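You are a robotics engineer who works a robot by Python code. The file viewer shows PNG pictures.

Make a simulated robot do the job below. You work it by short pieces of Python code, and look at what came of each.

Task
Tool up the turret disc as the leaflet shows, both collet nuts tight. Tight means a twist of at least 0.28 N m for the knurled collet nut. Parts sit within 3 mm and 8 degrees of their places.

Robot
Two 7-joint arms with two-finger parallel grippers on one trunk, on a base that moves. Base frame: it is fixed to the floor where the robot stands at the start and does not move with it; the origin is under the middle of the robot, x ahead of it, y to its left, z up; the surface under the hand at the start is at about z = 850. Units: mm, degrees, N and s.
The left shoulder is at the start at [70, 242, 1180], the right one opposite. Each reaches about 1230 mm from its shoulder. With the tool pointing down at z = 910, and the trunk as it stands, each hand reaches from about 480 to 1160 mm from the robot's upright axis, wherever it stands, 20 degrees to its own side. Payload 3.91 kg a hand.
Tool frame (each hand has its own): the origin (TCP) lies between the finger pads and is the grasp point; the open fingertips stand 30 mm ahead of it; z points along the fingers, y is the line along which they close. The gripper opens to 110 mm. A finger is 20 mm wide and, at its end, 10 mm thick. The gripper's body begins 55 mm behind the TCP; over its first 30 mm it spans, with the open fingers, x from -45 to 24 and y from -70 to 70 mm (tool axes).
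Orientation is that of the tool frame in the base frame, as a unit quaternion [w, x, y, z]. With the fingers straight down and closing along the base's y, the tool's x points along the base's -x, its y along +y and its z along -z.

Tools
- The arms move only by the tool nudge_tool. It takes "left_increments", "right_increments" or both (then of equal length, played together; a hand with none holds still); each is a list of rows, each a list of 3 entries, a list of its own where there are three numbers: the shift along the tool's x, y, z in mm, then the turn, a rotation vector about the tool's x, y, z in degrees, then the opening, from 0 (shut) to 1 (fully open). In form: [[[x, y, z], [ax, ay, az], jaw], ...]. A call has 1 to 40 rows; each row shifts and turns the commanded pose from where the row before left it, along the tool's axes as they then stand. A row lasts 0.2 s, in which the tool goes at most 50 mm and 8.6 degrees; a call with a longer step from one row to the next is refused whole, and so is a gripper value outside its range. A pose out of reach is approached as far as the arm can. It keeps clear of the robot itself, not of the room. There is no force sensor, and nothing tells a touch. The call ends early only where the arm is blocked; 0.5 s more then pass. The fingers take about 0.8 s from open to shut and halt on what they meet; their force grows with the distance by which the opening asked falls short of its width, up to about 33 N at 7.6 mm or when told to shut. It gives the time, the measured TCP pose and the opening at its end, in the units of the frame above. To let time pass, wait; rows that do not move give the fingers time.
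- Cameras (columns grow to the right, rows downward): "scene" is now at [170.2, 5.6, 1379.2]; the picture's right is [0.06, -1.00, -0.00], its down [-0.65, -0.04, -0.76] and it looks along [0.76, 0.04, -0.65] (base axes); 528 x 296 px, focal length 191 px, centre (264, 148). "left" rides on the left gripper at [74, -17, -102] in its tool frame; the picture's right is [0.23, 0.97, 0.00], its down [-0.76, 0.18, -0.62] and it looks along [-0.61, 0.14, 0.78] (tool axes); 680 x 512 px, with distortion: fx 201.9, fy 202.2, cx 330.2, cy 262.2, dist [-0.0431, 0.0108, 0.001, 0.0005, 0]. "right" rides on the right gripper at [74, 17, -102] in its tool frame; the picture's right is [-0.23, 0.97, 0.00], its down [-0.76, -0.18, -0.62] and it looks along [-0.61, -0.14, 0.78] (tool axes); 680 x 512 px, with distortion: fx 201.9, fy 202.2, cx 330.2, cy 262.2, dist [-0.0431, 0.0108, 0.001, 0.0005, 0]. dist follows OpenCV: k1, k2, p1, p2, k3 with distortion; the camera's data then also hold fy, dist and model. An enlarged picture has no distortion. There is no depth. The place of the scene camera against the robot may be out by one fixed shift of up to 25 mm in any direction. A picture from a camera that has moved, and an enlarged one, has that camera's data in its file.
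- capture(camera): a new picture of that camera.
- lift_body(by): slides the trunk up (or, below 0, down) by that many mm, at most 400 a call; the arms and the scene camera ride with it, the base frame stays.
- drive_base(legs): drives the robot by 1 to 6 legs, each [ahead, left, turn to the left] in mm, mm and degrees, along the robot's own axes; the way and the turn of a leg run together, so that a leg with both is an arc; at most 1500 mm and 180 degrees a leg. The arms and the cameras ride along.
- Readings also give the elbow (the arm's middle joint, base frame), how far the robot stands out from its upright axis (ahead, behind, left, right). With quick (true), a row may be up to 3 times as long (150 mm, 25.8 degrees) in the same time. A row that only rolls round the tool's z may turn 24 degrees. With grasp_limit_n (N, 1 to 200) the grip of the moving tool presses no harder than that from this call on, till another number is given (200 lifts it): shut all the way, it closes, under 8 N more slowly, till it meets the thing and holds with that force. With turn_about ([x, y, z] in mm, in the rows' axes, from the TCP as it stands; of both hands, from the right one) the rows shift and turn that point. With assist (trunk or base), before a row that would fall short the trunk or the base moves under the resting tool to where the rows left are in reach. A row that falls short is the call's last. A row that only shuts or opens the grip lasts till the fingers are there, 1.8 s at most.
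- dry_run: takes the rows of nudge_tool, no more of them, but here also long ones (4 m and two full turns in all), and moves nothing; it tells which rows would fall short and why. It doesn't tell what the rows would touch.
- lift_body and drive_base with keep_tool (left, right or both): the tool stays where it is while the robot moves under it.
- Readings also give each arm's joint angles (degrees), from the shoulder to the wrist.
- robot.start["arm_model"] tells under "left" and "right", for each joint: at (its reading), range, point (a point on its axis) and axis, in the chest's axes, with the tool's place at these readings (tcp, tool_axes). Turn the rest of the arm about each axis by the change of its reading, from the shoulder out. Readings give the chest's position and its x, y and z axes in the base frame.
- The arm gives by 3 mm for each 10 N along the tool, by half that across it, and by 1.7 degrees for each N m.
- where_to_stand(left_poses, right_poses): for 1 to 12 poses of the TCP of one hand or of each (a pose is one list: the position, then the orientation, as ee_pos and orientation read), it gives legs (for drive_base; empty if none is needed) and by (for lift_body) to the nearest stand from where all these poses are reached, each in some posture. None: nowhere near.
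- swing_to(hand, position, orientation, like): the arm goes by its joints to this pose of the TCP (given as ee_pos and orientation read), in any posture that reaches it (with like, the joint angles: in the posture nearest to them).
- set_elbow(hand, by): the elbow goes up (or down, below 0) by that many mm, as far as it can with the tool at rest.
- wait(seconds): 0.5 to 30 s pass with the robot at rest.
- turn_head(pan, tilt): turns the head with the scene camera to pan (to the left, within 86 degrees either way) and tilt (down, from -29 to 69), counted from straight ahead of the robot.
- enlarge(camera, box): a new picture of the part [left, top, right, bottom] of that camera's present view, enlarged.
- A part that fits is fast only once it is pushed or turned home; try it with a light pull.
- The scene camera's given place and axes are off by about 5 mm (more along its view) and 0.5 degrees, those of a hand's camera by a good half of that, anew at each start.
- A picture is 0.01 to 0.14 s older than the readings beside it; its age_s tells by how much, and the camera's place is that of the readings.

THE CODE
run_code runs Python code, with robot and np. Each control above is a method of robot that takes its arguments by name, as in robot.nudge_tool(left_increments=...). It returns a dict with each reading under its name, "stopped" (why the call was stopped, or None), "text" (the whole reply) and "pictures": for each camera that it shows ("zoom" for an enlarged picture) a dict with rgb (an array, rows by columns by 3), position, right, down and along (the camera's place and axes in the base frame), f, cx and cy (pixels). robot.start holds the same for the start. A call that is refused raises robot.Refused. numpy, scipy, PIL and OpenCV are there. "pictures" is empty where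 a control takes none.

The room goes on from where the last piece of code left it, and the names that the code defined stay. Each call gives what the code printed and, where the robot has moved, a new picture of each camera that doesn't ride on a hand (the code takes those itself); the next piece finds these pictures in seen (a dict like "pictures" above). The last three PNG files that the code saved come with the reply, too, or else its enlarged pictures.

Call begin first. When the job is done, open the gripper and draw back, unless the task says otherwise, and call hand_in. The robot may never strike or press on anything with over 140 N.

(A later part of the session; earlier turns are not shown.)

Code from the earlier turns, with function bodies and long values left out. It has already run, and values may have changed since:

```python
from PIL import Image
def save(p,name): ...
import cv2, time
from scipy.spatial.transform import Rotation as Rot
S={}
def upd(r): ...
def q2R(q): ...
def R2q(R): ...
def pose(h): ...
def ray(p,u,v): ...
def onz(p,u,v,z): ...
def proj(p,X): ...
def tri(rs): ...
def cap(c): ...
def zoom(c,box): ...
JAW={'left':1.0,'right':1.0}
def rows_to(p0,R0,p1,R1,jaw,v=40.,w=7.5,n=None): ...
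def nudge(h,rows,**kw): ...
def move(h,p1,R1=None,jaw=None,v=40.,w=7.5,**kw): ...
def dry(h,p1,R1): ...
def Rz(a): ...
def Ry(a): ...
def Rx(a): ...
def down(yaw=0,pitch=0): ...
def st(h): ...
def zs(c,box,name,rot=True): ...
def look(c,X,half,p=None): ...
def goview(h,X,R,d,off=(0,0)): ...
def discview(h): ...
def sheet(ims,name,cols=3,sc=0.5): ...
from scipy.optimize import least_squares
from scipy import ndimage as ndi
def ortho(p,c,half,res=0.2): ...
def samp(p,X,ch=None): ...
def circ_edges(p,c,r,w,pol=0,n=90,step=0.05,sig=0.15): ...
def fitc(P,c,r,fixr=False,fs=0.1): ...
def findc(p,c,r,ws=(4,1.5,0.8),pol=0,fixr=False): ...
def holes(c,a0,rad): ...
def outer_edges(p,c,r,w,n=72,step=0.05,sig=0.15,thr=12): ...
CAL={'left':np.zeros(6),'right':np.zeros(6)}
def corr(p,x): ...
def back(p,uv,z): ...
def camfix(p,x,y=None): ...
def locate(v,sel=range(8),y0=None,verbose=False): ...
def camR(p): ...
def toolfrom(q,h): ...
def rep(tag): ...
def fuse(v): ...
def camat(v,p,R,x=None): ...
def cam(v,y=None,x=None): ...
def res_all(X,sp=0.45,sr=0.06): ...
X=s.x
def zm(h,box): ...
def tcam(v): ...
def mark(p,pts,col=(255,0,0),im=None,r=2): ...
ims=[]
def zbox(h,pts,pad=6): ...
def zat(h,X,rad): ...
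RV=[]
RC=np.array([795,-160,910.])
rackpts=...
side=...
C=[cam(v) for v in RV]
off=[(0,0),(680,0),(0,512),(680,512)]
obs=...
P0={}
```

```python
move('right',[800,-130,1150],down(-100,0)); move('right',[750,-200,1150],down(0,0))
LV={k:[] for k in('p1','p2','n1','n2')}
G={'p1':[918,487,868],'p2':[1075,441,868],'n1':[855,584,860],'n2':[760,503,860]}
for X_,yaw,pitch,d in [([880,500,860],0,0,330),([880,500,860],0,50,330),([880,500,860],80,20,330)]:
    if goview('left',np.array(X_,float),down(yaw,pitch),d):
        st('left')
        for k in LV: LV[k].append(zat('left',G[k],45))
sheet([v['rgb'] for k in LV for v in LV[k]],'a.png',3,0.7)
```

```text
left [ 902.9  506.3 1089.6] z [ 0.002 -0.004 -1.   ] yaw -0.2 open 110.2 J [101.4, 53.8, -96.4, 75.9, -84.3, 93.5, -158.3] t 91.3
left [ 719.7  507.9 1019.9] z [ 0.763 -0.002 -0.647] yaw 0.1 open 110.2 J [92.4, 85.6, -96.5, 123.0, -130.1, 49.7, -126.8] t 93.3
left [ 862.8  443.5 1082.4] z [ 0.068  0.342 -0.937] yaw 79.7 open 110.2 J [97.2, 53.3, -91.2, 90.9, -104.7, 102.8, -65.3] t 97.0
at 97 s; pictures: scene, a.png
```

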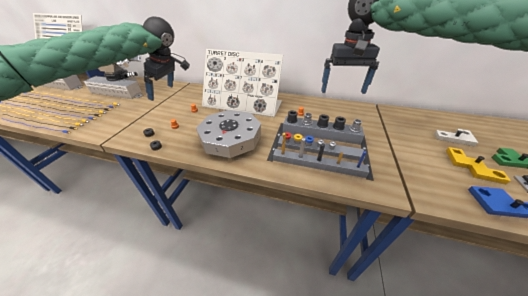

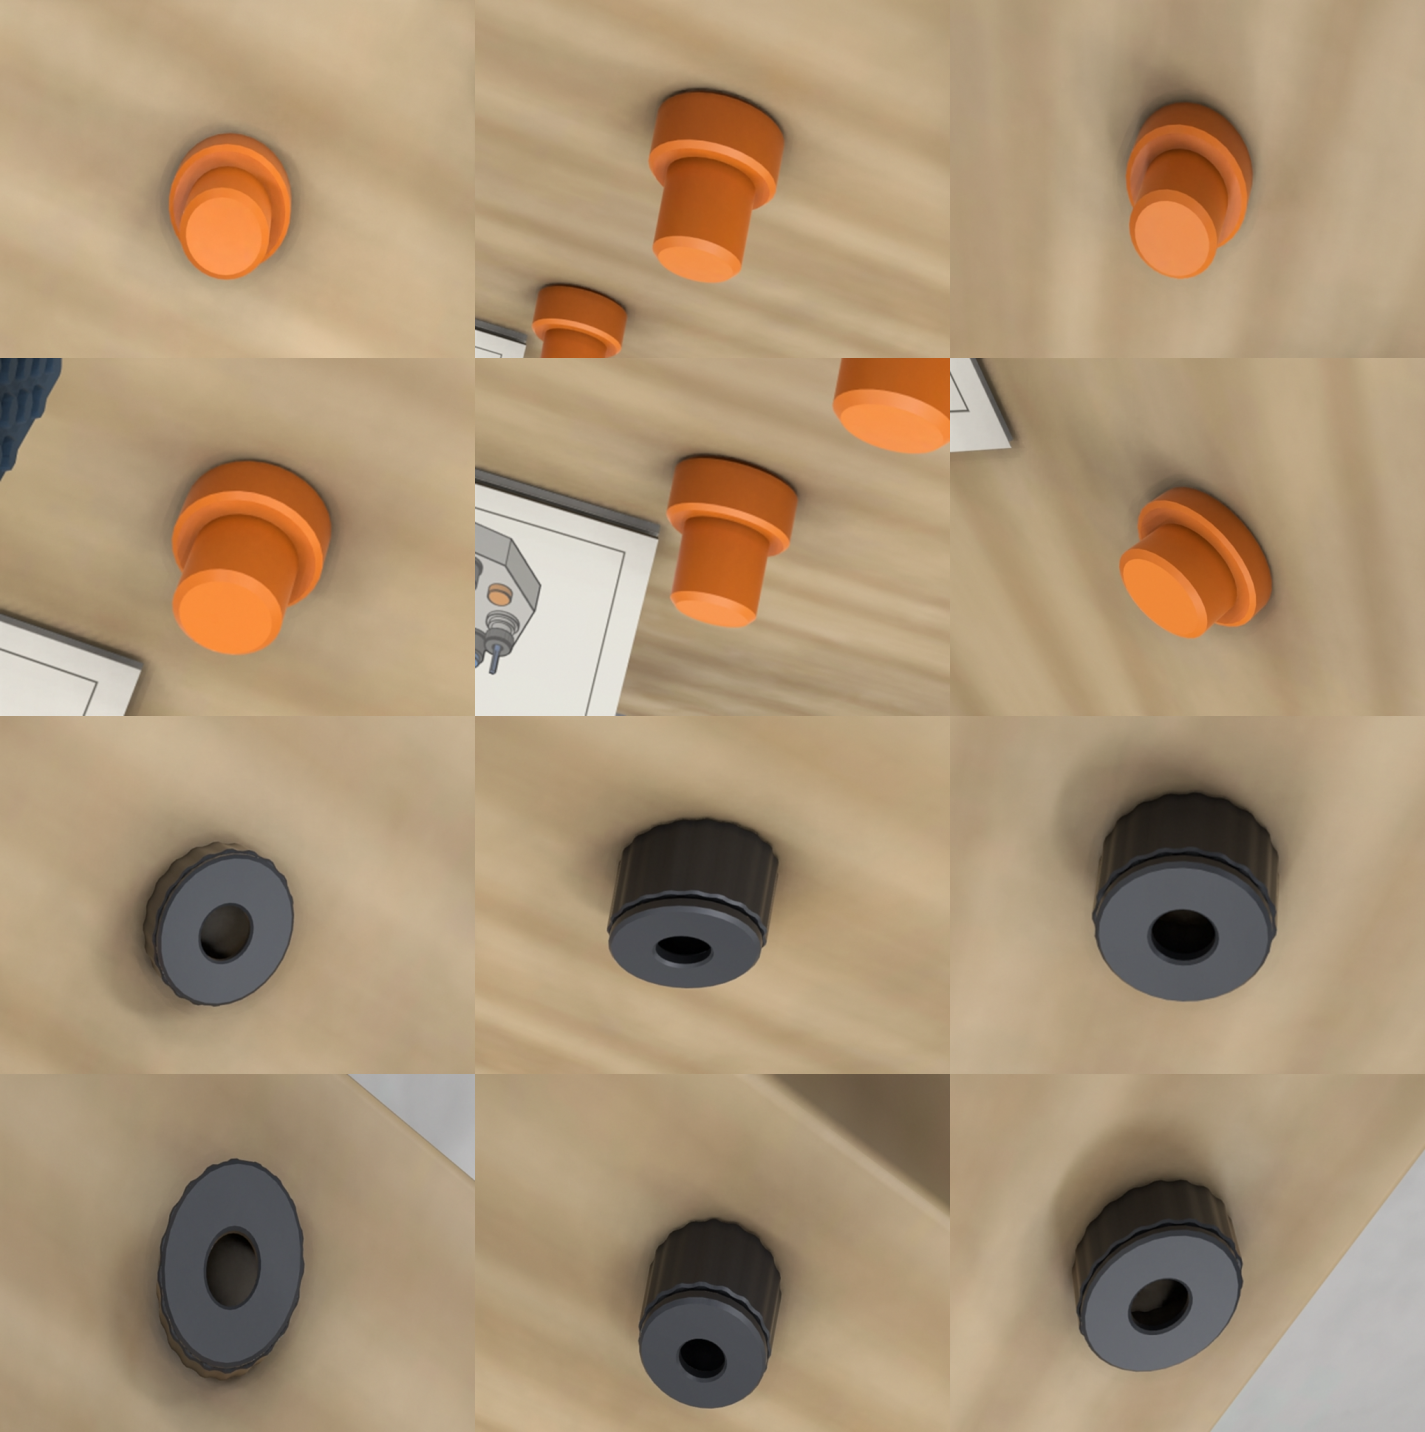

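```python
def sh(i,j,u,v): return ((u-476*j)/0.7,(v-358*i)/0.7)
obs={'p1':[(224,237),(698,266),(1173,238)],'p2':[(228,622),(714,614),(1160,597)],'n1':[(225,932),(684,951),(1183,938)],'n2':[(233,1267),(702,1359),(1160,1305)]}
for i,k in enumerate(obs):
    X_,e=tri([ray(cam(LV[k][j]),*sh(i,j,*obs[k][j])) for j in range(3)]); P0[k]=X_; print(k,X_.round(1),e)
def ring(c,r,n=60,R=None):
    th=np.linspace(0,2*np.pi,n,endpoint=False); P=r*np.c_[np.cos(th),np.sin(th),0*th]
    return np.array(c,float)+(P if R is None else P@R.T)
def rectside(q,c,half=30,z0=840,z1=910,res=0.1):
    """picture on the upright plane through c that faces the camera"""
    d=np.array(c[:2])-q['position'][:2]; d/=np.linalg.norm(d); t=np.array([d[1],-d[0]])
    a=np.arange(-half,half,res); zz=np.arange(z1,z0,-res)
    Xs=np.zeros((len(zz),len(a),3)); Xs[...,0]=c[0]+t[0]*a; Xs[...,1]=c[1]+t[1]*a; Xs[...,2]=zz[:,None]
    uv=proj(q,Xs.reshape(-1,3)).astype(np.float32).reshape(len(zz),len(a),2)
    im=np.ascontiguousarray(cv2.remap(q['rgb'],uv[...,0],uv[...,1],cv2.INTER_CUBIC))
    for z in range(int(np.ceil(z0/5)*5),int(z1),5):
        y=int((z1-z)/res); cv2.line(im,(0,y),(25 if z%10==0 else 12,y),(255,255,255),1)
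        if z%10==0: cv2.putText(im,str(z),(27,y+4),0,0.4,(255,255,255),1)
    for x in range(-int(half)//5*5,int(half),5):
        u=int((x+half)/res); cv2.line(im,(u,0),(u,25 if x%10==0 else 12),(255,255,255),1)
    return im
Image.fromarray(np.hstack([rectside(cam(LV['p2'][1]),P0['p2']),rectside(cam(LV['n1'][1]),P0['n1'])])).save('a.png')
Image.fromarray(np.hstack([rectside(cam(side[0]),P0['chuckA'],35,880,960),rectside(cam(side[1]),P0['holdB'],35,880,960)])).save('b.png')
Image.fromarray(np.hstack([rectside(cam(side[2]),P0['blue'],30,855,925),rectside(cam(side[3]),P0['col2'],30,855,925)])).save('c.png')
```

```text
p1 [922.1 483.4 888. ] [0.52, 0.63, 0.12]
p2 [1080.5  441.1  887.1] [0.76, 0.26, 0.55]
n1 [857.6 578.  872.2] [0.59, 0.23, 0.71]
n2 [769.6 501.7 872. ] [0.58, 0.03, 0.57]
at 97 s; pictures: a.png, b.png, c.png
```

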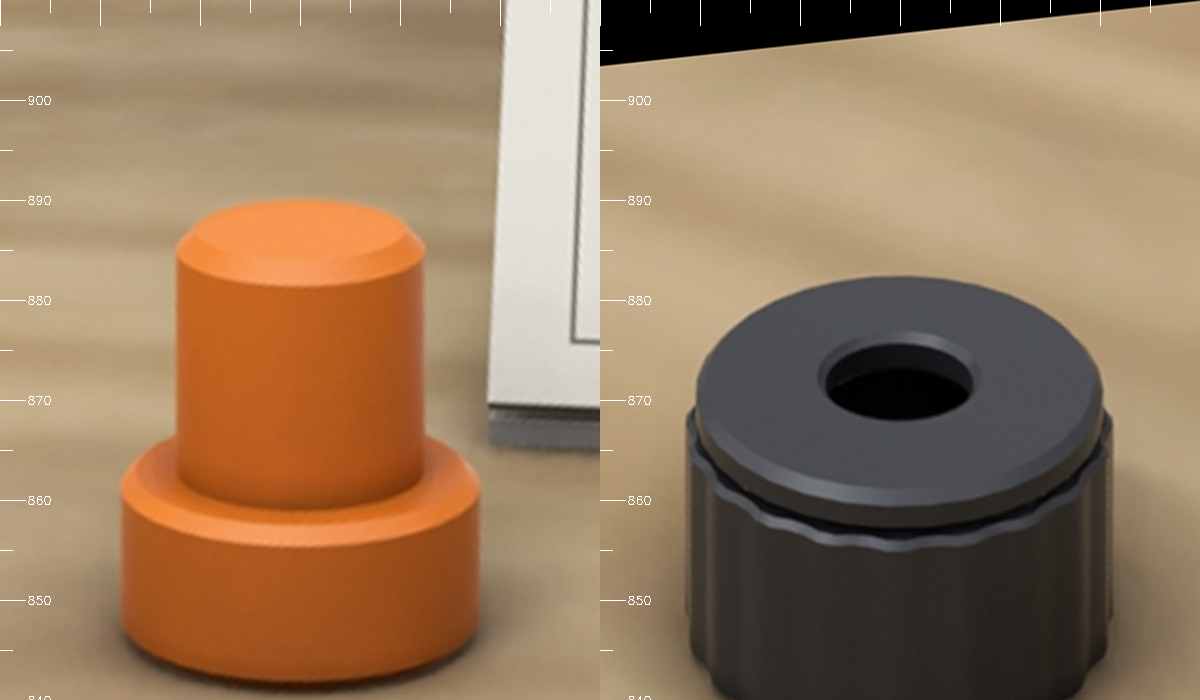

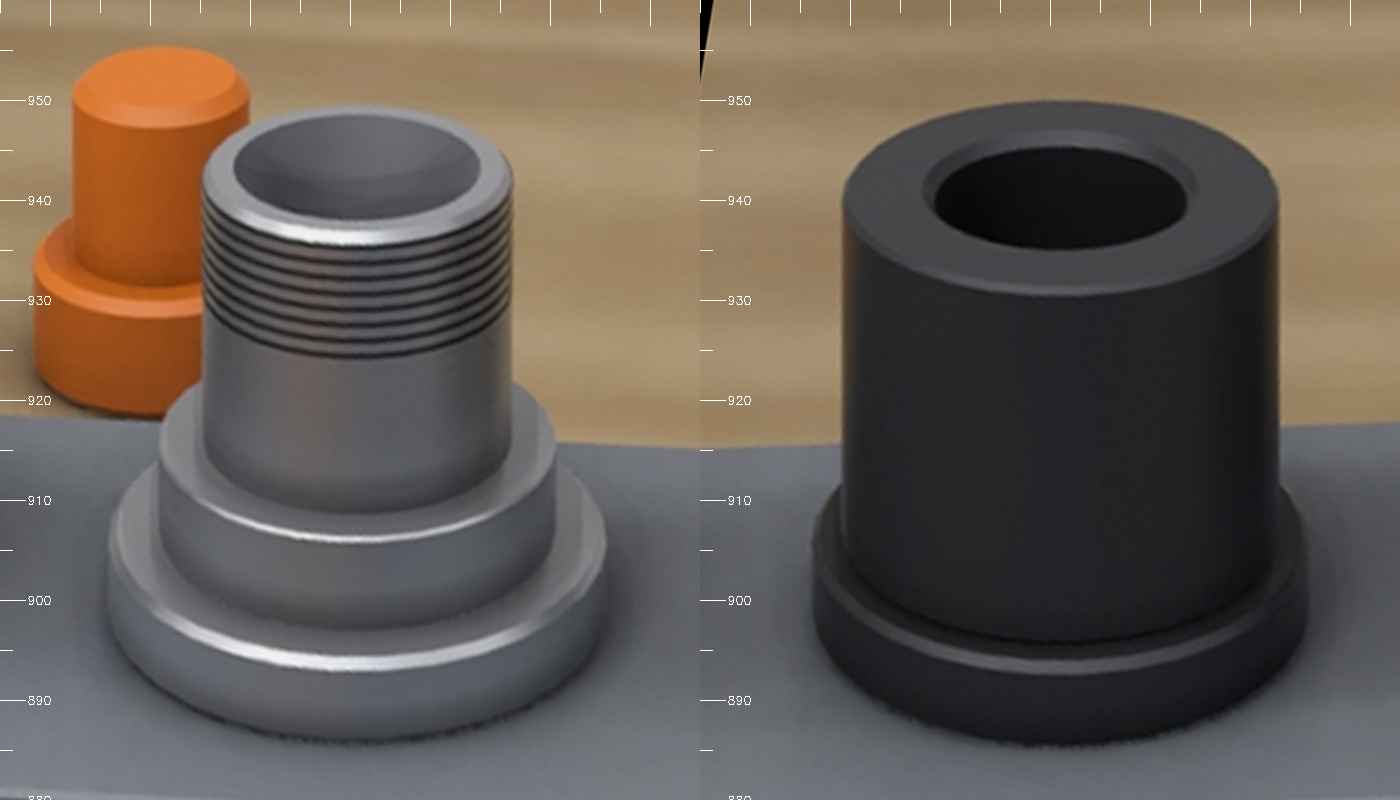

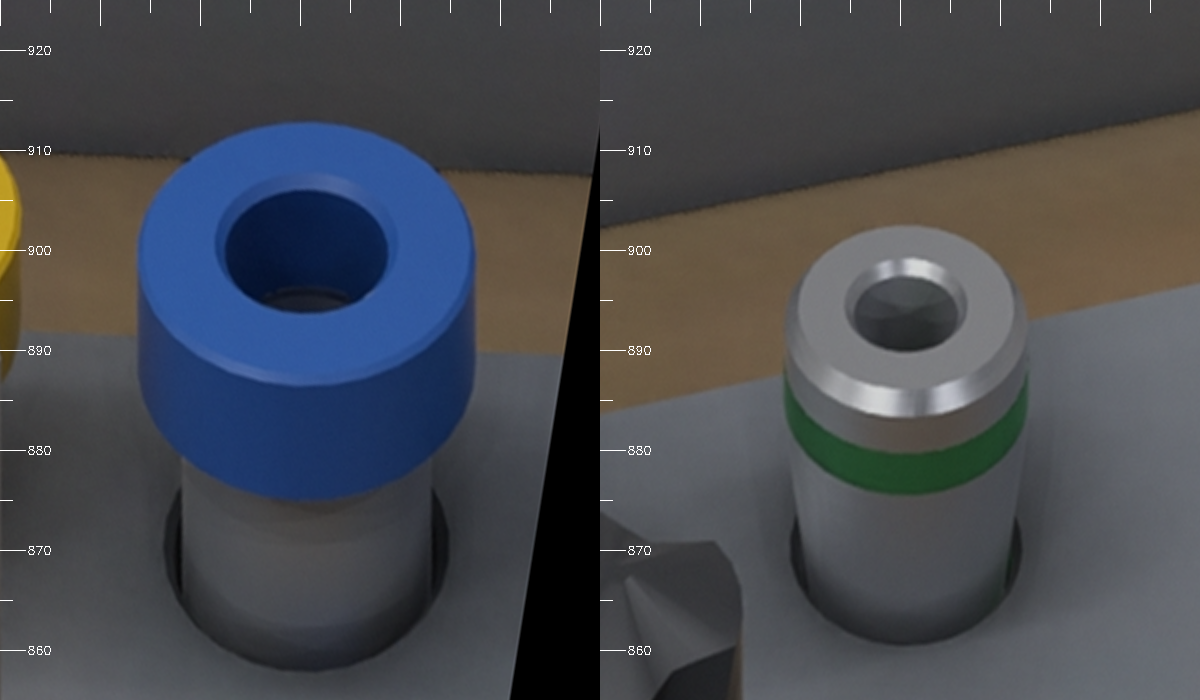

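```python
X_,e=tri([ray(cam(LV['p2'][j]),*sh(1,j,*uv)) for j,uv in enumerate([(141,667),(658,537),(1011,446)])]); print('leaflet BL',X_.round(1),e)
z=zoom('scene',[190,40,300,120]); save(z,'a.png')
move('left',[880,450,1090],down(0,25)); st('left')
zl=zm('left',[100,80,420,320]); save(zl,'b.png')
# hand-over poses
HC=np.array([720,0,1150.])
def frame(z,x):
    z=np.array(z,float);z/=np.linalg.norm(z);x=np.array(x,float);x-=z*(x@z);x/=np.linalg.norm(x);return np.c_[x,np.cross(z,x),z]
for xs in ([-1,0,0],[0,0,-1],[0,0,1]):
    print(xs,'L',dry('left',HC+[0,40,0],frame([0,-1,0],xs)))
    print(xs,'R',dry('right',HC+[0,-40,0],frame([0,1,0],xs)))
```

```text
leaflet BL [1130.2  414.9  852.7] [0.66, 0.4, 0.54]
left [ 877.8  449.8 1090.2] z [ 0.424  0.005 -0.906] yaw 0.4 open 110.2 J [96.9, 61.6, -89.7, 96.2, -101.2, 75.3, -143.7] t 100.2
[-1, 0, 0] L every row is in reach
[-1, 0, 0] R every row is in reach
[0, 0, -1] L left hand would fall short: row 8, 9, 10, 11, 12, 13, 14, 15 (row 8: joint 7 at its end (1 is at the shoulder); short by 15.0 mm and 4.0 degrees; another posture of the arm reaches the last pose; with assist the robot looks for a place from which the rows are in reach)
[0, 0, -1] R right hand would fall short: row 11, 12, 13, 14, 15, 16 (row 11: joint 7 at its end (1 is at the shoulder); short by 4.0 mm and 3.0 degrees; another posture of the arm reaches the last pose; with assist the robot looks for a place from which the rows are in reach)
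[0, 0, 1] L every row is in reach
[0, 0, 1] R every row is in reach
at 100 s; pictures: scene, a.png, b.png
```

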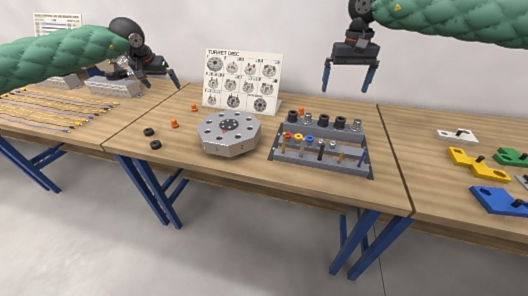

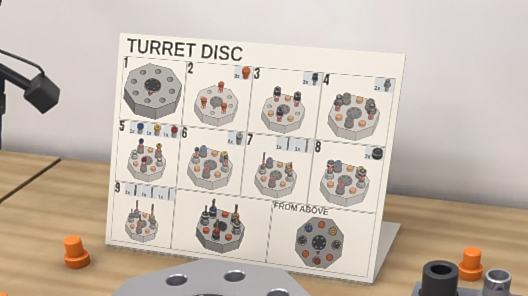

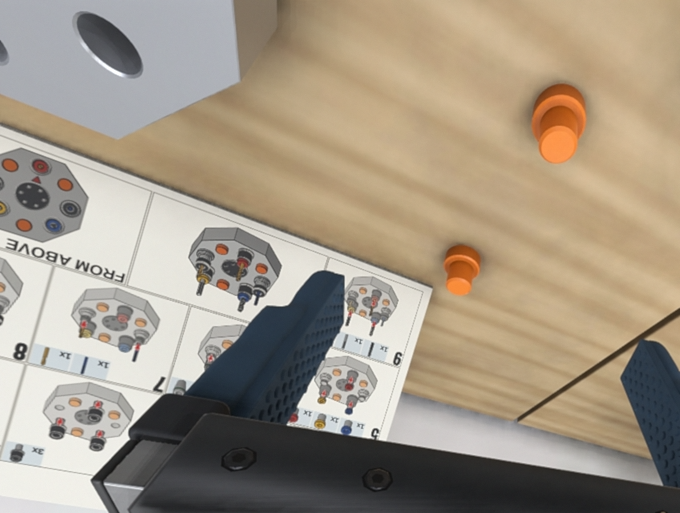

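```python
o,d=ray(z,121,33); q=cam(zl); n=np.cross(ray(q,432,289)[1],ray(q,385,445)[1]); print('leaflet TL',o+d*((q['position']-o)@n)/(d@n))
class Part:
    """closed profile (r,z), z up, origin at the middle of the top face; skip = vertex numbers that are no edges to be used"""
    def __init__(s,prof,skip=()):
        s.prof=np.array(prof,float); s.skip=set(skip); s.zmin=s.prof[:,1].min()-1; s.zmax=s.prof[:,1].max()+1; s.rmax=s.prof[:,0].max()+1
        m=np.zeros((int((s.zmax-s.zmin)*20)+1,int(s.rmax*20)+1),np.uint8)
        cv2.fillPoly(m,[np.round(np.c_[s.prof[:,0]*20,(s.prof[:,1]-s.zmin)*20]).astype(np.int32)],1)
        s.mask=ndi.binary_erosion(m,iterations=2,border_value=1)
    def inside(s,P):
        r=np.hypot(P[...,0],P[...,1]); i=((P[...,2]-s.zmin)*20).astype(int); j=(r*20).astype(int)
        ok=(i>=0)&(i<s.mask.shape[0])&(j<s.mask.shape[1])
        return ok&s.mask[np.clip(i,0,s.mask.shape[0]-1),np.clip(j,0,s.mask.shape[1]-1)]
    def pts(s,cpos):
        P=[];T=[];I=[]
        for k,(r,zz) in enumerate(s.prof):
            if r<0.5 or k in s.skip: continue
            th=np.linspace(0,2*np.pi,max(24,int(r*4)),endpoint=False)
            P.append(np.c_[r*np.cos(th),r*np.sin(th),0*th+zz]); T.append(np.c_[-np.sin(th),np.cos(th),0*th]); I.append(np.full(len(th),k))
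        D=np.hypot(*cpos[:2]); a0=np.arctan2(cpos[1],cpos[0])
        for k in range(len(s.prof)-1):
            (r0,z0),(r1,z1)=s.prof[k],s.prof[k+1]
            if z0-z1>3 and min(r0,r1)>1:
                for t in np.linspace(0.1,0.9,int((z0-z1)/1.5)+2):
                    r=r0+(r1-r0)*t; zz=z0+(z1-z0)*t; c=(r+(r1-r0)/(z1-z0)*(cpos[2]-zz))/max(D,1e-6)
                    if abs(c)<1:
                        for sg in(-1,1):
                            a=a0+sg*np.arccos(c); P.append([[r*np.cos(a),r*np.sin(a),zz]]); tt=np.array([(r1-r0)*np.cos(a),(r1-r0)*np.sin(a),z1-z0]); T.append([tt/np.linalg.norm(tt)]); I.append([100+k])
        P=np.vstack(P);T=np.vstack(T);I=np.concatenate(I)
        d=cpos-P; d/=np.linalg.norm(d,axis=1)[:,None]
        vis=~s.inside(P[:,None]+d[:,None]*np.arange(0.4,80,0.4)[None,:,None]).any(1)
        return P[vis],T[vis],I[vis]
def axR(a):
    a=np.array(a,float);a/=np.linalg.norm(a); x=np.array([1,0,0.]) if abs(a[0])<0.8 else np.array([0,1,0.]); return frame(a,x)
def finger_hidden(q,Xw,fingers):
    hid=np.zeros(len(Xw),bool)
    for (p,R,op) in fingers:
        P=(Xw-p)@R; c=(q['position']-p)@R; Q=P[:,None]+(c-P)[:,None]*np.linspace(0,1,300)[None,:,None]**2
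        ay=np.abs(Q[...,1]); th=np.where(Q[...,2]>10,11,19)
        hid|=((np.abs(Q[...,0])<11.5)&(ay>op/2-0.8)&(ay<op/2+th)&(Q[...,2]<31)&(Q[...,2]>-56)).any(1)
    return hid
def edges(q,part,c,R,w,fingers=(),zlim=None,thr=3.):
    P,T,I=part.pts((q['position']-c)@R); Xw=c+P@R.T
    ok=~finger_hidden(q,Xw,fingers)
    if zlim is not None: ok&=P[:,2]>zlim
    P,T,I,Xw=P[ok],T[ok],I[ok],Xw[ok]
    uv=proj(q,Xw); t=proj(q,Xw+0.1*T@R.T)-uv; t/=np.linalg.norm(t,axis=1)[:,None]+1e-9; n=np.c_[-t[:,1],t[:,0]]
    sc=q['f']/((c-q['position'])@q['along']); W=max(w*sc,2.); ss=np.arange(-W-2,W+2.01,0.25)
    if '_g' not in q: q['_g']=ndi.gaussian_filter((q['rgb'].astype(np.float32)/255)**0.7*255,(0.8,0.8,0))
    U=uv[:,None]+n[:,None]*ss[None,:,None]
    Iv=sum(np.stack([ndi.map_coordinates(q['_g'][...,k],[U[...,1]+o*t[:,1:2],U[...,0]+o*t[:,0:1]],order=1,cval=np.nan) for k in range(3)],-1) for o in(-1.5,0,1.5))/3
    good=~np.isnan(Iv).any((1,2)); g=np.linalg.norm(ndi.gaussian_filter1d(np.nan_to_num(Iv),3,axis=1,order=1,mode='nearest'),axis=2)*4
    pk=np.zeros_like(g,bool); pk[:,1:-1]=(g[:,1:-1]>g[:,:-2])&(g[:,1:-1]>=g[:,2:]); pk&=(np.abs(ss)<=W)[None]&(g>thr)
    score=np.where(pk,np.sqrt(g)*np.exp(-0.5*(ss/W*1.3)**2),0); k=score.argmax(1); good&=score.max(1)>0
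    return P[good],n[good],(uv+n*ss[k][:,None])[good],sc,uv,I[good]
def fitpart(qs,part,c,axis=(0,0,1),free=(1,1,1,0,0),ws=(3,2,1.2,0.7,0.5),fingers=None,zlim=None,prior=(5,5,2,3,3),draw=None):
    if isinstance(qs,dict): qs=[qs]; fingers=[fingers or ()]
    if fingers is None: fingers=[()]*len(qs)
    c0=np.array(c,float); R0=axR(axis); x=np.zeros(5); fr=np.array(free,bool)
    def ps(x): return c0+R0@x[:3], R0@Rot.from_rotvec(np.radians([x[3],x[4],0])).as_matrix()
    for w in ws:
        E=[edges(q,part,*ps(x),w,f,zlim) for q,f in zip(qs,fingers)]
        def res(y):
            xx=x.copy(); xx[fr]=y; c,R=ps(xx)
            return np.concatenate([((proj(q,c+e[0]@R.T)-e[2])*e[1]).sum(1)/e[3] for q,e in zip(qs,E) if len(e[0])]+[0.5*(xx/np.array(prior))[fr]])
        s=least_squares(res,x[fr],loss='cauchy',f_scale=w/3); x[fr]=s.x
    c,R=ps(x); ims=[]
    for q,f in zip(qs,fingers):
        im=np.ascontiguousarray(q['rgb'].copy())
        for u,v in edges(q,part,c,R,0.5,f,zlim)[4]:
            if abs(u)<3000 and abs(v)<3000: cv2.circle(im,(int(u*16),int(v*16)),16,(0,255,0),-1,cv2.LINE_AA,4)
        ims.append(im)
    return dict(c=c,a=R[:,2],err=float(np.median(np.abs(s.fun))),n=len(s.fun),nall=sum(len(e[4]) for e in E),ims=ims)
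def show(f,tag=''): print(tag,'c',f['c'].round(2),'a',f['a'].round(3),'err %.2f n %d/%d'%(f['err'],f['n'],f['nall']))
PLUGUP=Part([(0,0),(10.5,0),(12.5,-2),(12.5,-24),(16.5,-24),(18,-25.5),(18,-36.5),(16.5,-38),(0,-38)])
PLUG=Part([(0,0),(16.5,0),(18,-1.5),(18,-12.5),(16.5,-14),(12.5,-14),(12.5,-36),(10.5,-38),(0,-38)])
ims=[]
for k in('p1','p2'):
    for v in LV[k]:
        f=fitpart(cam(v),PLUGUP,P0[k],free=(1,1,0,0,0)); show(f,k); ims+=f['ims']
sheet(ims,'a.png',3,0.7)
```

```text
leaflet TL [1284.02800528  380.33135551 1116.16809327]
p1 c [922.26 482.94 888.04] a [0. 0. 1.] err 0.06 n 291/303
p1 c [922.61 483.72 888.04] a [0. 0. 1.] err 0.11 n 240/303
p1 c [921.81 483.91 888.04] a [0. 0. 1.] err 0.09 n 270/302
p2 c [1080.34  440.04  887.06] a [0. 0. 1.] err 0.02 n 265/304
p2 c [1080.81  441.01  887.06] a [0. 0. 1.] err 0.05 n 241/303
p2 c [1078.89  441.52  887.06] a [0. 0. 1.] err 0.03 n 264/305
at 100 s; pictures: a.png
```

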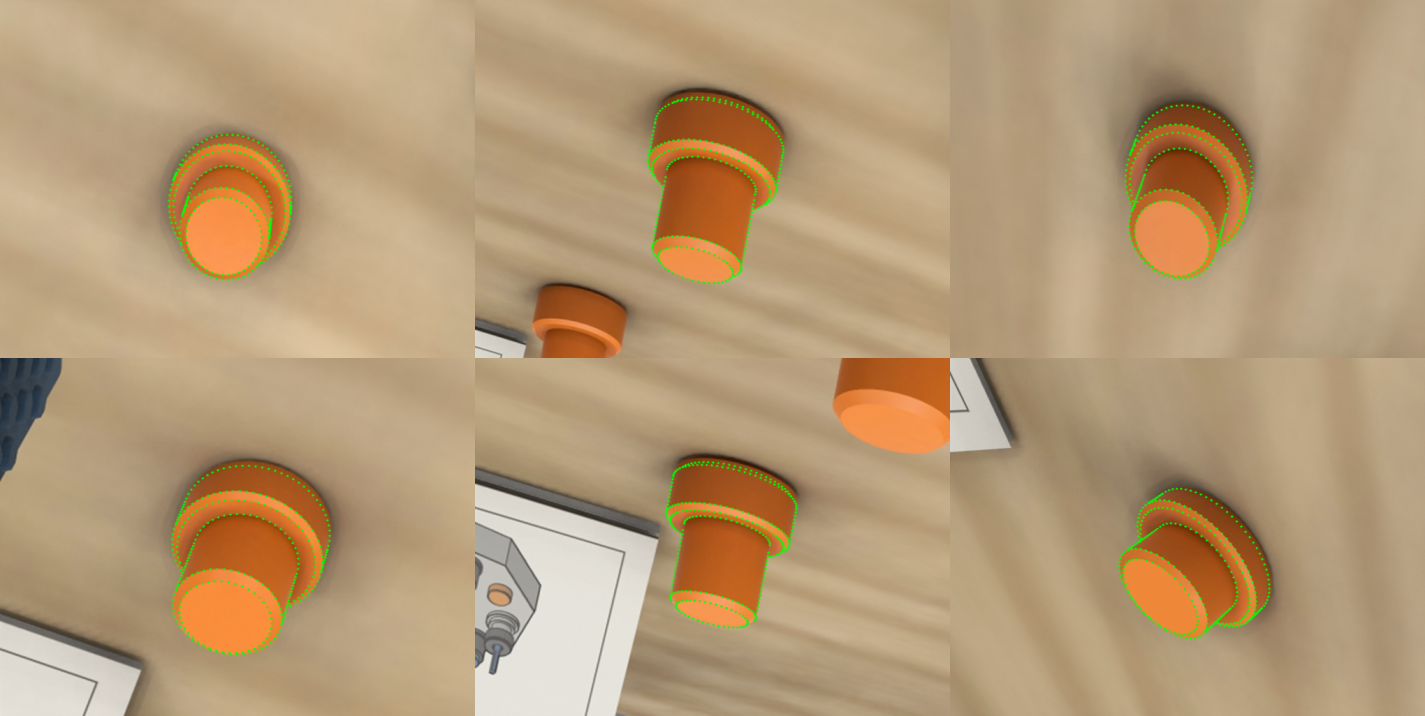

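```python
PLUGUP=Part([(0,0),(10.5,0),(12.5,-2),(12.5,-24),(16.5,-24),(18,-25.5),(18,-38.5),(16.5,-40),(0,-40)])
PLUG=Part([(0,0),(16.5,0),(18,-1.5),(18,-14.5),(16.5,-16),(12.5,-16),(12.5,-38),(10.5,-40),(0,-40)])
def est(h):
    v=cap(h); v['tcp'],v['Rt']=pose(h); v['cam']=h; return fuse(v)
def rel(h,dp=(0,0,0),dR=None,jaw=None,v=40.,w=7.5,R=None,**kw):
    R=pose(h)[1] if R is None else R
    if jaw is not None: JAW[h]=jaw
    return nudge(h,rows_to(np.zeros(3),R,np.array(dp,float),R if dR is None else dR@R,JAW[h],v,w),**kw)
def hold(h,n=2,**kw): return nudge(h,[[[0,0,0],[0,0,0],JAW[h]]]*n,**kw)
def goto(h,p,R,jaw=None,v=40.,w=7.5,fix=True):
    p=np.array(p,float); r=move(h,p,R,jaw,v,w)
    if r['stopped'] or not fix: return r
    hold(h,1); p0,R0=est(h)
    if np.linalg.norm(p-p0)>8: print('FAR OFF',p0,p); return r
    r=rel(h,p-p0,R@R0.T,R=R0); hold(h,1); return r
def grip(h,mm,**kw):
    JAW[h]=max(0,min(1,mm/110.)); r=hold(h,1,**kw); r=hold(h,2); return S[h+'_opening']
def fing(q): return [(q['p'],q['R'],S[q['cam']+'_opening'])]
def see(h,part,c,axis=(0,0,1),free=(1,1,0,0,0),rad=32,mid=10,**kw):
    v=zat(h,np.array(c)-mid*np.array(axis),rad); q=cam(v); f=fitpart(q,part,c,axis,free,fingers=fing(q),**kw)
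    f['p'],f['R'],f['v'],f['q']=q['p'],q['R'],v,q; f['t']=(f['c']-q['p'])@q['R']; f['ta']=f['a']@q['R']; return f
def inhand(h,part,t,ta=(0,0,-1),free=(1,1,1,1,1),rad=34,mid=15,**kw):
    p,R=pose(h); v=zat(h,p+R@(np.array(t)-mid*np.array(ta)),rad); q=tcam(v); f=fitpart(q,part,t,ta,free,fingers=fing(q),**kw); f['v']=v; return f
def out(ims,name='a.png',cols=None,sc=1): sheet(ims,name,cols or min(len(ims),2),sc)
P0['p1']=np.array([922.2,483.4,888.5]); P0['p2']=np.array([1080,440.8,888.])
goto('left',P0['p1']+[0,0,55],down(0),jaw=60/110)
f=see('left',PLUGUP,P0['p1'],mid=20); show(f); print(f['t'].round(2),f['ta'].round(3)); 
f2=fitpart(f['q'],PLUGUP,f['c'],free=(1,1,1,0,0),prior=(5,5,5,3,3),fingers=fing(f['q'])); show(f2)
out(f['ims']); st('left')
```

```text
c [922.44 483.27 888.5 ] a [0. 0. 1.] err 0.08 n 276/295
[ 0.93  0.5  54.72] [ 0.003 -0.002 -1.   ]
 c [923.01 483.41 886.78] a [0. 0. 1.] err 0.02 n 274/295
left [923.4 482.7 943.8] z [-0.004 -0.002 -1.   ] yaw -0.2 open 60.1 J [91.1, 51.2, -95.4, 74.0, -88.2, 85.5, -157.4] t 104.0
at 104 s; pictures: scene, a.png
```

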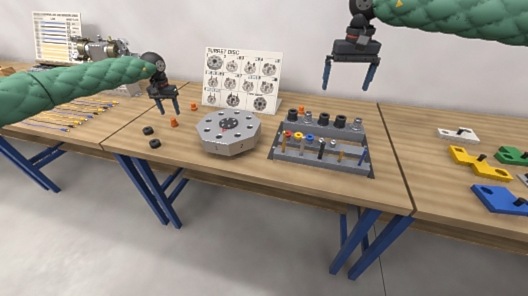

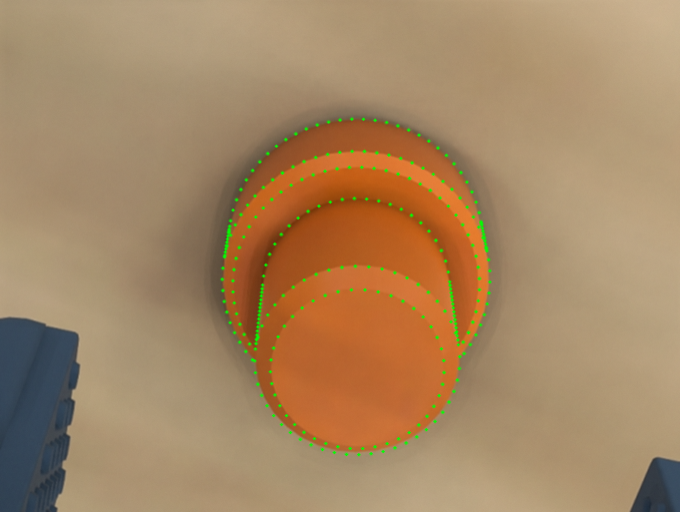

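```python
tgt=f2['c']+[0,0,10]
rel('left',tgt-f['p'],v=20); hold('left',1)
g=see('left',PLUGUP,f2['c'],free=(1,1,1,0,0),mid=20); show(g); print(g['t'].round(2))
print('open',grip('left',0))
rel('left',[0,0,60],v=20); 
k=inhand('left',PLUGUP,g['t']); show(k); st('left')
out(g['ims']+k['ims'])
```

```text
c [921.74 483.23 887.15] a [0. 0. 1.] err 0.03 n 286/296
[-0.74  0.75  8.58]
open 23.4
 c [-0.25  0.14  8.91] a [ 0.005  0.    -1.   ] err 0.02 n 157/158
left [919.9 484.7 953.9] z [ 0.004 -0.002 -1.   ] yaw -0.2 open 23.4 J [91.1, 51.7, -94.1, 74.7, -88.7, 86.3, -157.2] t 107.9
at 108 s; pictures: scene, a.png
```

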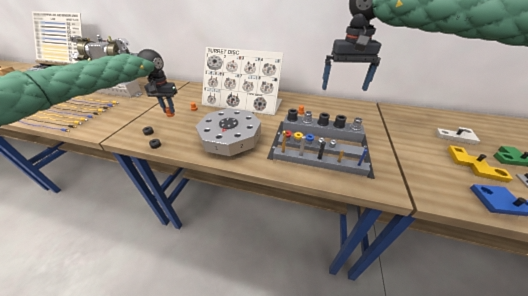

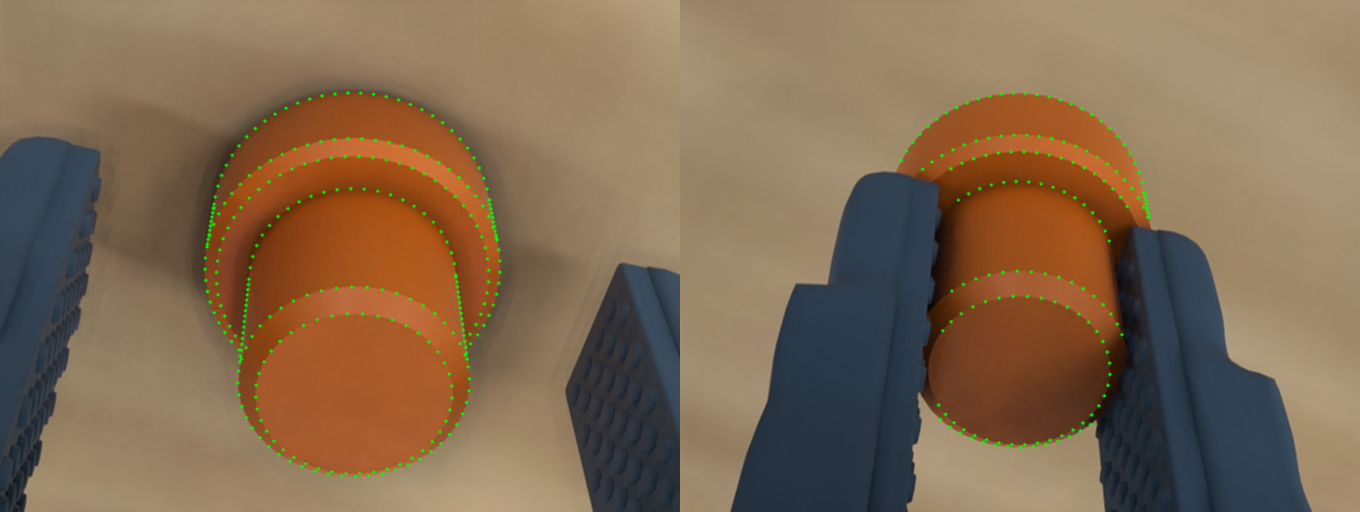

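```python
HC=np.array([720,0,1150.])
FH={'left':frame([0,-1,0],[-1,0,0]),'right':frame([0,1,0],[-1,0,0])}
other=lambda h:'right' if h=='left' else 'left'
def present(g,k):
    t=other(g)
    face=k['c']-40*k['a']
    goto(t,HC-FH[t][:,2]*110,FH[t],jaw=62/110,fix=False)
    p,R=pose(g); move(g,[p[0],p[1],1100],R)
    goto(g,HC-FH[g]@face,FH[g])
    goto(t,HC-FH[t][:,2]*55,FH[t])
    p,R=est(g); c=p+R@face; a=-R@k['a']
    f=see(t,PLUG,c,a,free=(1,1,1,1,1),mid=15,prior=(5,5,5,1,1)); show(f); print('expected',c.round(2),a.round(3),'in tool',f['t'].round(2),f['ta'].round(3)); st(g); st(t)
    return f
f=present('left',k); out(f['ims'])
```

```text
c [ 721.27    6.43 1149.64] a [ 0.002 -1.     0.001] err 0.03 n 201/204
expected [ 720.55    0.03 1150.55] [ 0.001 -1.     0.003] in tool [-0.41  1.78 60.53] [-0.004 -0.001 -1.   ]
left [ 720.2   48.7 1150.2] z [-0.006 -1.     0.001] yaw -116.7 open 23.3 J [66.9, 49.6, -62.6, 112.6, -31.4, 34.6, -155.5] t 120.5
right [ 720.9  -53.8 1148.6] z [ 0.001  1.    -0.003] yaw -56.4 open 61.7 J [65.5, 49.6, -60.9, 112.7, -33.3, 35.3, -153.6] t 120.5
at 121 s; pictures: scene, a.png
```

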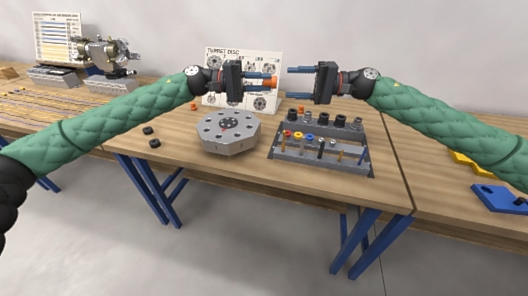

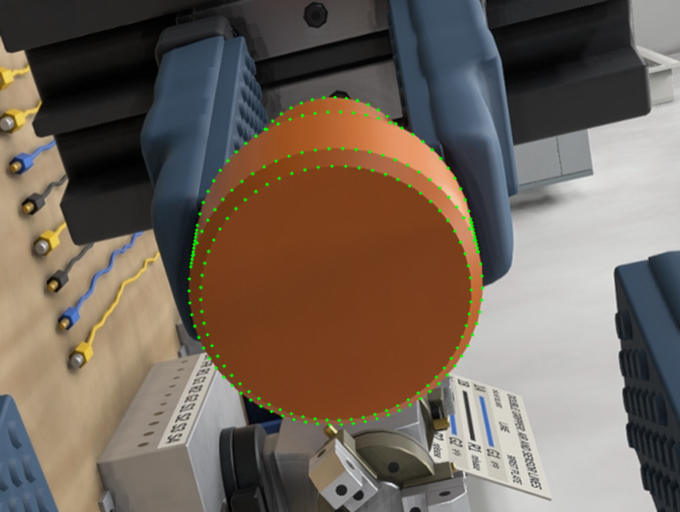

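```python
rec=[]
cw=f['c'].copy()
for d in (55,110,170,230,290,200,140,80,55):
    goto('right',HC-FH['right'][:,2]*d,FH['right'],fix=False); hold('right',1)
    p,R=est('right'); pl,Rl=est('left')
    c0=cw+np.array([0,0.02*(d-55),0])*0
    g=see('right',PLUG,c0,f['a'],free=(1,1,1,0,0),mid=15,prior=(10,10,30,1,1),ws=(4,3,2,1.2,0.7,0.5,0.5))
    rec.append((g['p'][1],g['t'][2],pl[1])); print(d,g['p'].round(1),g['t'].round(2),g['c'].round(2),round(g['err'],2),pl.round(1))
rec=np.array(rec); A=np.polyfit(rec[:,2].mean()-rec[:,0],rec[:,1],1); print(A)
out(g['ims'])
```

```text
55 [ 719.4  -54.4 1148.7] [-1.2   0.91 60.62] [ 720.66    6.2  1150.06] 0.02 [ 720.3   48.9 1150.5]
110 [ 721.6 -112.2 1150.5] [  0.9   -0.64 117.9 ] [ 720.47    5.66 1149.92] 0.02 [ 720.3   48.4 1150.5]
170 [ 720.1 -169.8 1151. ] [ -0.62  -0.38 174.87] [ 720.59    5.05 1150.78] 0.02 [ 720.4   48.6 1149.2]
230 [ 721.  -229.5 1149.5] [  0.4    0.56 234.4 ] [ 720.53    4.87 1150.63] 0.04 [ 720.    47.4 1149.2]
290 [ 717.  -290.6 1151.8] [ -3.43  -2.92 295.47] [ 720.54    4.84 1150.  ] 0.04 [ 719.9   47.3 1149.3]
200 [ 721.5 -198.8 1149.7] [  1.64   1.87 204.17] [ 719.92    5.41 1150.38] 0.04 [ 719.9   47.9 1149.3]
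140 [ 719.4 -137.2 1149.9] [ -1.23   0.62 143.52] [ 720.59    6.33 1149.72] 0.03 [ 720.8   47.9 1149.4]
80 [ 719.6  -82.3 1149.3] [-1.2   0.31 88.4 ] [ 720.83    6.11 1149.85] 0.03 [ 720.7   48.1 1149.4]
55 [ 719.9  -55.  1150.2] [-1.52 -0.33 61.3 ] [ 721.44    6.25 1150.14] 0.02 [ 720.7   48.3 1149.4]
[  0.99339529 -41.16260089]
at 134 s; pictures: scene, a.png
```

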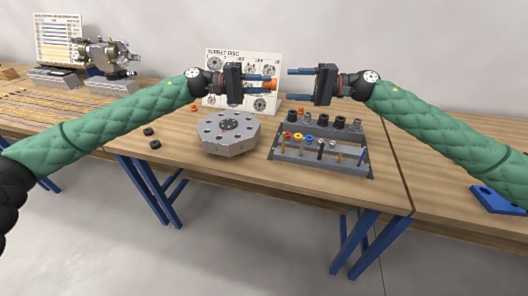

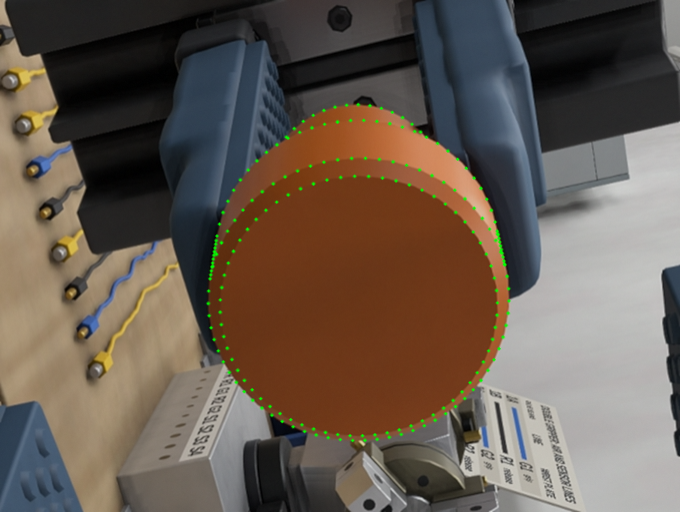

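```python
zsum=CAL['left'][2]+CAL['right'][2]-6.9
s=least_squares(lambda X: np.r_[res_all(X,0.55,0.06),(X[2]+X[8]-zsum)/0.5],X); X=s.x
cov=np.linalg.inv(s.jac.T@s.jac); sd=np.sqrt(np.diag(cov))
print(X[:6].round(2),sd[:6].round(2));print(X[6:12].round(2),sd[6:12].round(2));print(X[12:18].round(2),sd[12:18].round(2)); print(X[18:].reshape(-1,6).std(0))
CAL['left']=X[:6].copy(); CAL['right']=X[6:12].copy(); DC=X[12:15].copy(); DA=X[15]; DR=X[16]; HR=X[17]
k=inhand('left',PLUGUP,k['c']-[0,0,3.3]); show(k)
p,R=est('left'); c=p+R@(k['c']-40*k['a'])
f=see('right',PLUG,c,-R@k['a'],free=(1,1,1,1,1),mid=15,prior=(5,5,5,1,1)); show(f); print(c,f['t'])
ims=[]
for h,boxes in (('left',[[270,170,390,260]]),('right',[[230,190,310,250],[350,170,430,230]])):
    for b in boxes:
        z=zm(h,b); q=tcam(z); o=S[h+'_opening']/2
        ims.append(mark(q,[[x,y,zz] for x in(-10,10) for y in(-o,o) for zz in (30,20,10,0)]))
out(ims+f['ims'])
```

```text
[ 4.45 -2.07 -5.12  0.08 -0.25 -0.06] [0.26 0.24 0.28 0.03 0.03 0.07]
[-1.26 -1.89 -3.61  0.07 -0.09 -0.25] [0.26 0.25 0.28 0.03 0.03 0.07]
[834.94 195.23 928.4  167.66  92.15  13.91] [0.14 0.14 0.51 0.07 0.19 0.03]
[0.55131302 0.66455989 0.50529512 0.03961502 0.03202415 0.08085692]
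 c [0.08 0.06 5.69] a [ 0.004  0.002 -1.   ] err 0.03 n 143/153
 c [ 721.06    3.04 1150.16] a [ 0.002 -1.    -0.   ] err 0.03 n 196/204
[ 720.6017625     2.61388045 1149.5588207 ] [-1.14506289 -0.29017936 58.08720462]
at 134 s; pictures: a.png
```

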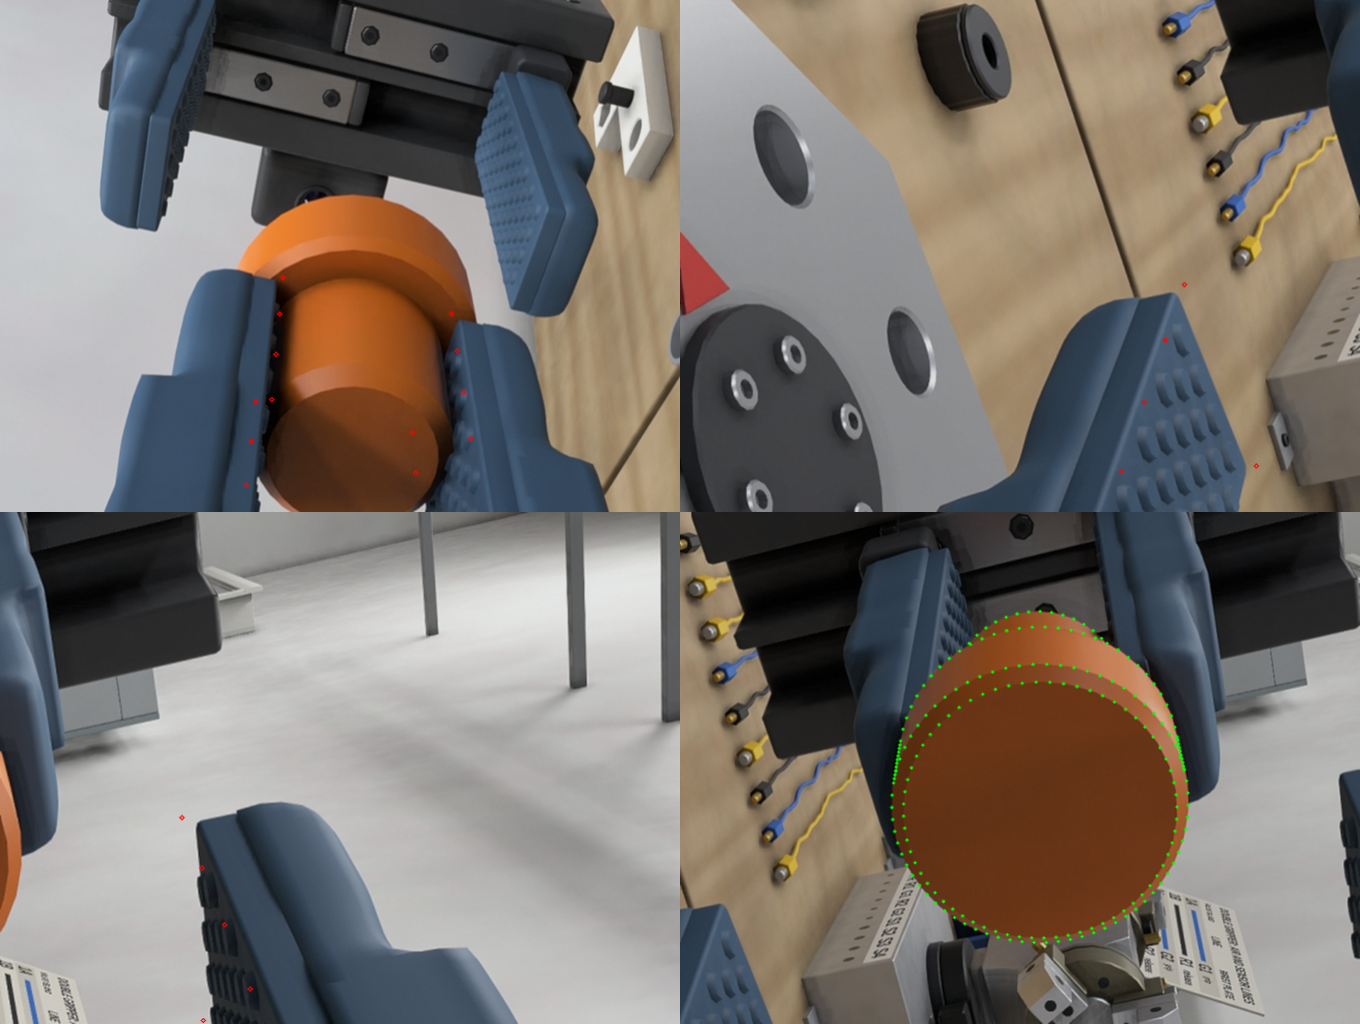

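```python
def take(g,f):
    t=other(g); R=f['R']
    rel(t,R@(f['t']-[0,0,17]),v=20); hold(t,1)
    e=see(t,PLUG,f['c'],f['a'],free=(1,1,1,1,1),mid=15,prior=(5,5,5,1,1)); print('before',e['t'].round(2),e['ta'].round(3))
    if np.abs(e['t']-[0,0,17]).max()>1.0:
        rel(t,R@(e['t']-[0,0,17])); hold(t,1)
        e=see(t,PLUG,e['c'],e['a'],free=(1,1,1,1,1),mid=15,prior=(5,5,5,1,1)); print('before',e['t'].round(2),e['ta'].round(3))
    o=grip(t,0); print('open',o)
    assert 31<o<37
    grip(g,55); rel(g,-FH[g][:,2]*120)
    k=inhand(t,PLUG,e['t']); show(k); return k,e
k,e=take('left',f); out(e['ims']+k['ims'])
```

```text
before [ 0.91  0.56 17.92] [-0.002  0.005 -1.   ]
open 34.3
 c [ 0.75  0.13 17.71] a [-0.005  0.    -1.   ] err 0.03 n 163/166
at 140 s; pictures: scene, a.png
```

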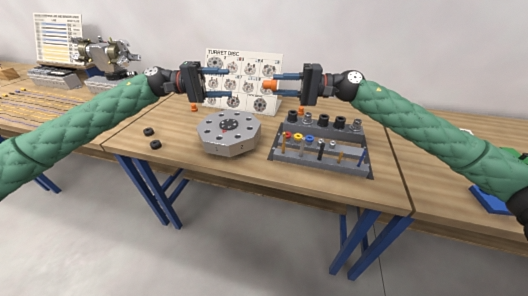

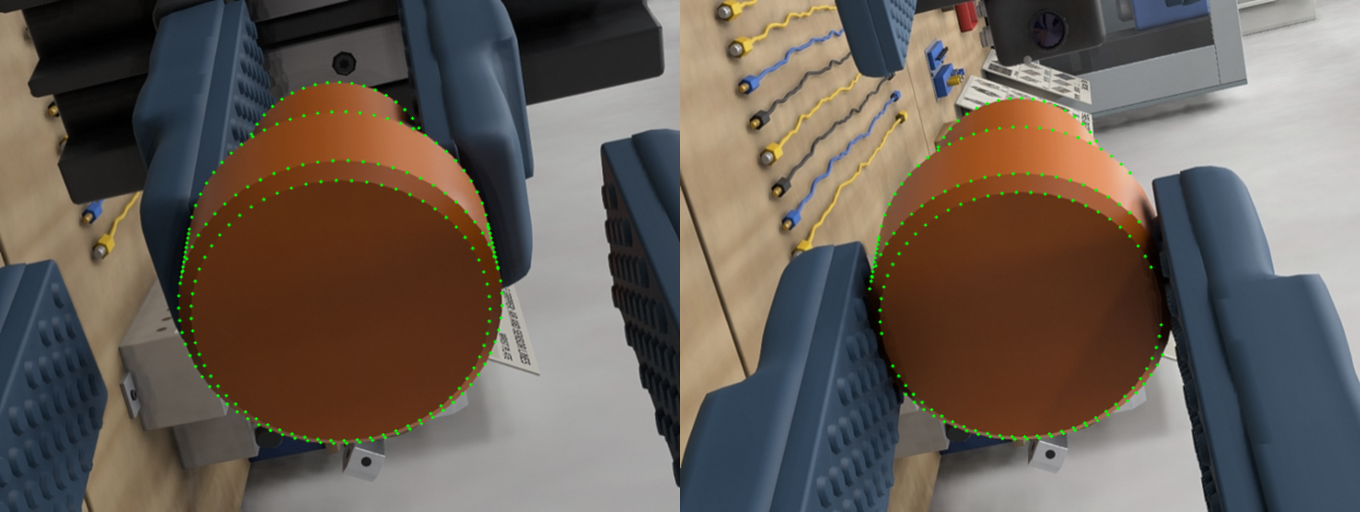

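```python
def finger_hidden(q,Xw,fingers):
    hid=np.zeros(len(Xw),bool)
    for (p,R,op) in fingers:
        P=(Xw-p)@R; c=(q['position']-p)@R; Q=P[:,None]+(c-P)[:,None]*np.linspace(0,1,300)[None,:,None]**2
        if isinstance(op,Part):
            r=np.hypot(Q[...,0],Q[...,1]); Q2=Q.copy(); Q2[...,:2]*=(np.maximum(r-0.8,0)/np.maximum(r,1e-6))[...,None]
            hid|=(op.inside(Q)|op.inside(Q2)).any(1); continue
        ay=np.abs(Q[...,1]); th=np.where(Q[...,2]>10,11,19)
        hid|=((np.abs(Q[...,0])<11.5)&(ay>op/2-0.8)&(ay<op/2+th)&(Q[...,2]<31)&(Q[...,2]>-56)).any(1)
    return hid
HOLE=Part([(25,0),(13.9,0),(12.7,-1.2),(12.7,-45),(25,-45)],skip=(0,3,4))
ST={i+1:H for i,H in enumerate(holes(DC,DA,DR))}; print({k_:v.round(1) for k_,v in ST.items()})
PLACED=[]
def seetarget(h,tpart,tc,held=None,free=(1,1,1,0,0),rad=36,mid=-8,prior=(3,3,0.3,1,1),**kw):
    v=zat(h,np.array(tc)-[0,0,mid],rad); q=cam(v); occ=fing(q)+[(c,np.eye(3),P) for P,c in PLACED if np.linalg.norm((c-tc)[:2])>10]
    if held: occ.append((q['p']+q['R']@held[1]['c'],axR(q['R']@held[1]['a']),held[0]))
    f=fitpart(q,tpart,tc,free=free,fingers=occ,prior=prior,**kw); f['p'],f['R'],f['q'],f['v']=q['p'],q['R'],q,v
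    if held:
        P,k=held; tip=q['p']+q['R']@(k['c']+k['a']*P.prof[:,1].min()); f['tip']=tip; f['d']=f['c']-tip; f['ax']=q['R']@k['a']
        f['ims'][0]=mark(q,ring(tip,3,16),(255,0,0),f['ims'][0],1)
    return f
def upright(k,yaw):
    """tool orientation at which the held part stands upright"""
    R=down(yaw); a=R@k['a']; v=np.cross(a,[0,0,1]); return Rot.from_rotvec(v).as_matrix()@R
def hover(h,P,k,tc,gap,yaw,**kw):
    R=upright(k,yaw); return goto(h,np.array(tc)+[0,0,gap]-R@(k['c']+k['a']*P.prof[:,1].min()),R,**kw)
PARK={'left':np.array([800,520,1130.]),'right':np.array([760,-330,1150.])}
goto('left',PARK['left'],down(0),fix=False)
goto('right',[800,40,1120],down(0),fix=False)
k=inhand('right',PLUG,k['c']); show(k)
hover('right',PLUG,k,ST[5],60,0,fix=False); hover('right',PLUG,k,ST[5],14,0,v=20)
f=seetarget('right',HOLE,ST[5],(PLUG,k)); show(f); print(f['d'].round(2),f['ax'].round(4)); out(f['ims']+k['ims'])
```

```text
{1: array([744.9, 214.9, 928.4]), 2: array([757.4, 145.5, 928.4]), 3: array([815.2, 105.2, 928.4]), 4: array([884.7, 117.7, 928.4]), 5: array([925. , 175.5, 928.4]), 6: array([912.5, 245. , 928.4]), 7: array([854.6, 285.3, 928.4]), 8: array([785.2, 272.8, 928.4])}
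 c [ 0.84  0.1  17.68] a [-0.004  0.003 -1.   ] err 0.03 n 162/166
 c [924.36 176.57 928.43] a [0. 0. 1.] err 0.04 n 54/57
[ -0.86   0.7  -14.42] [-0.0011  0.0039  1.    ]
at 151 s; pictures: scene, a.png
```

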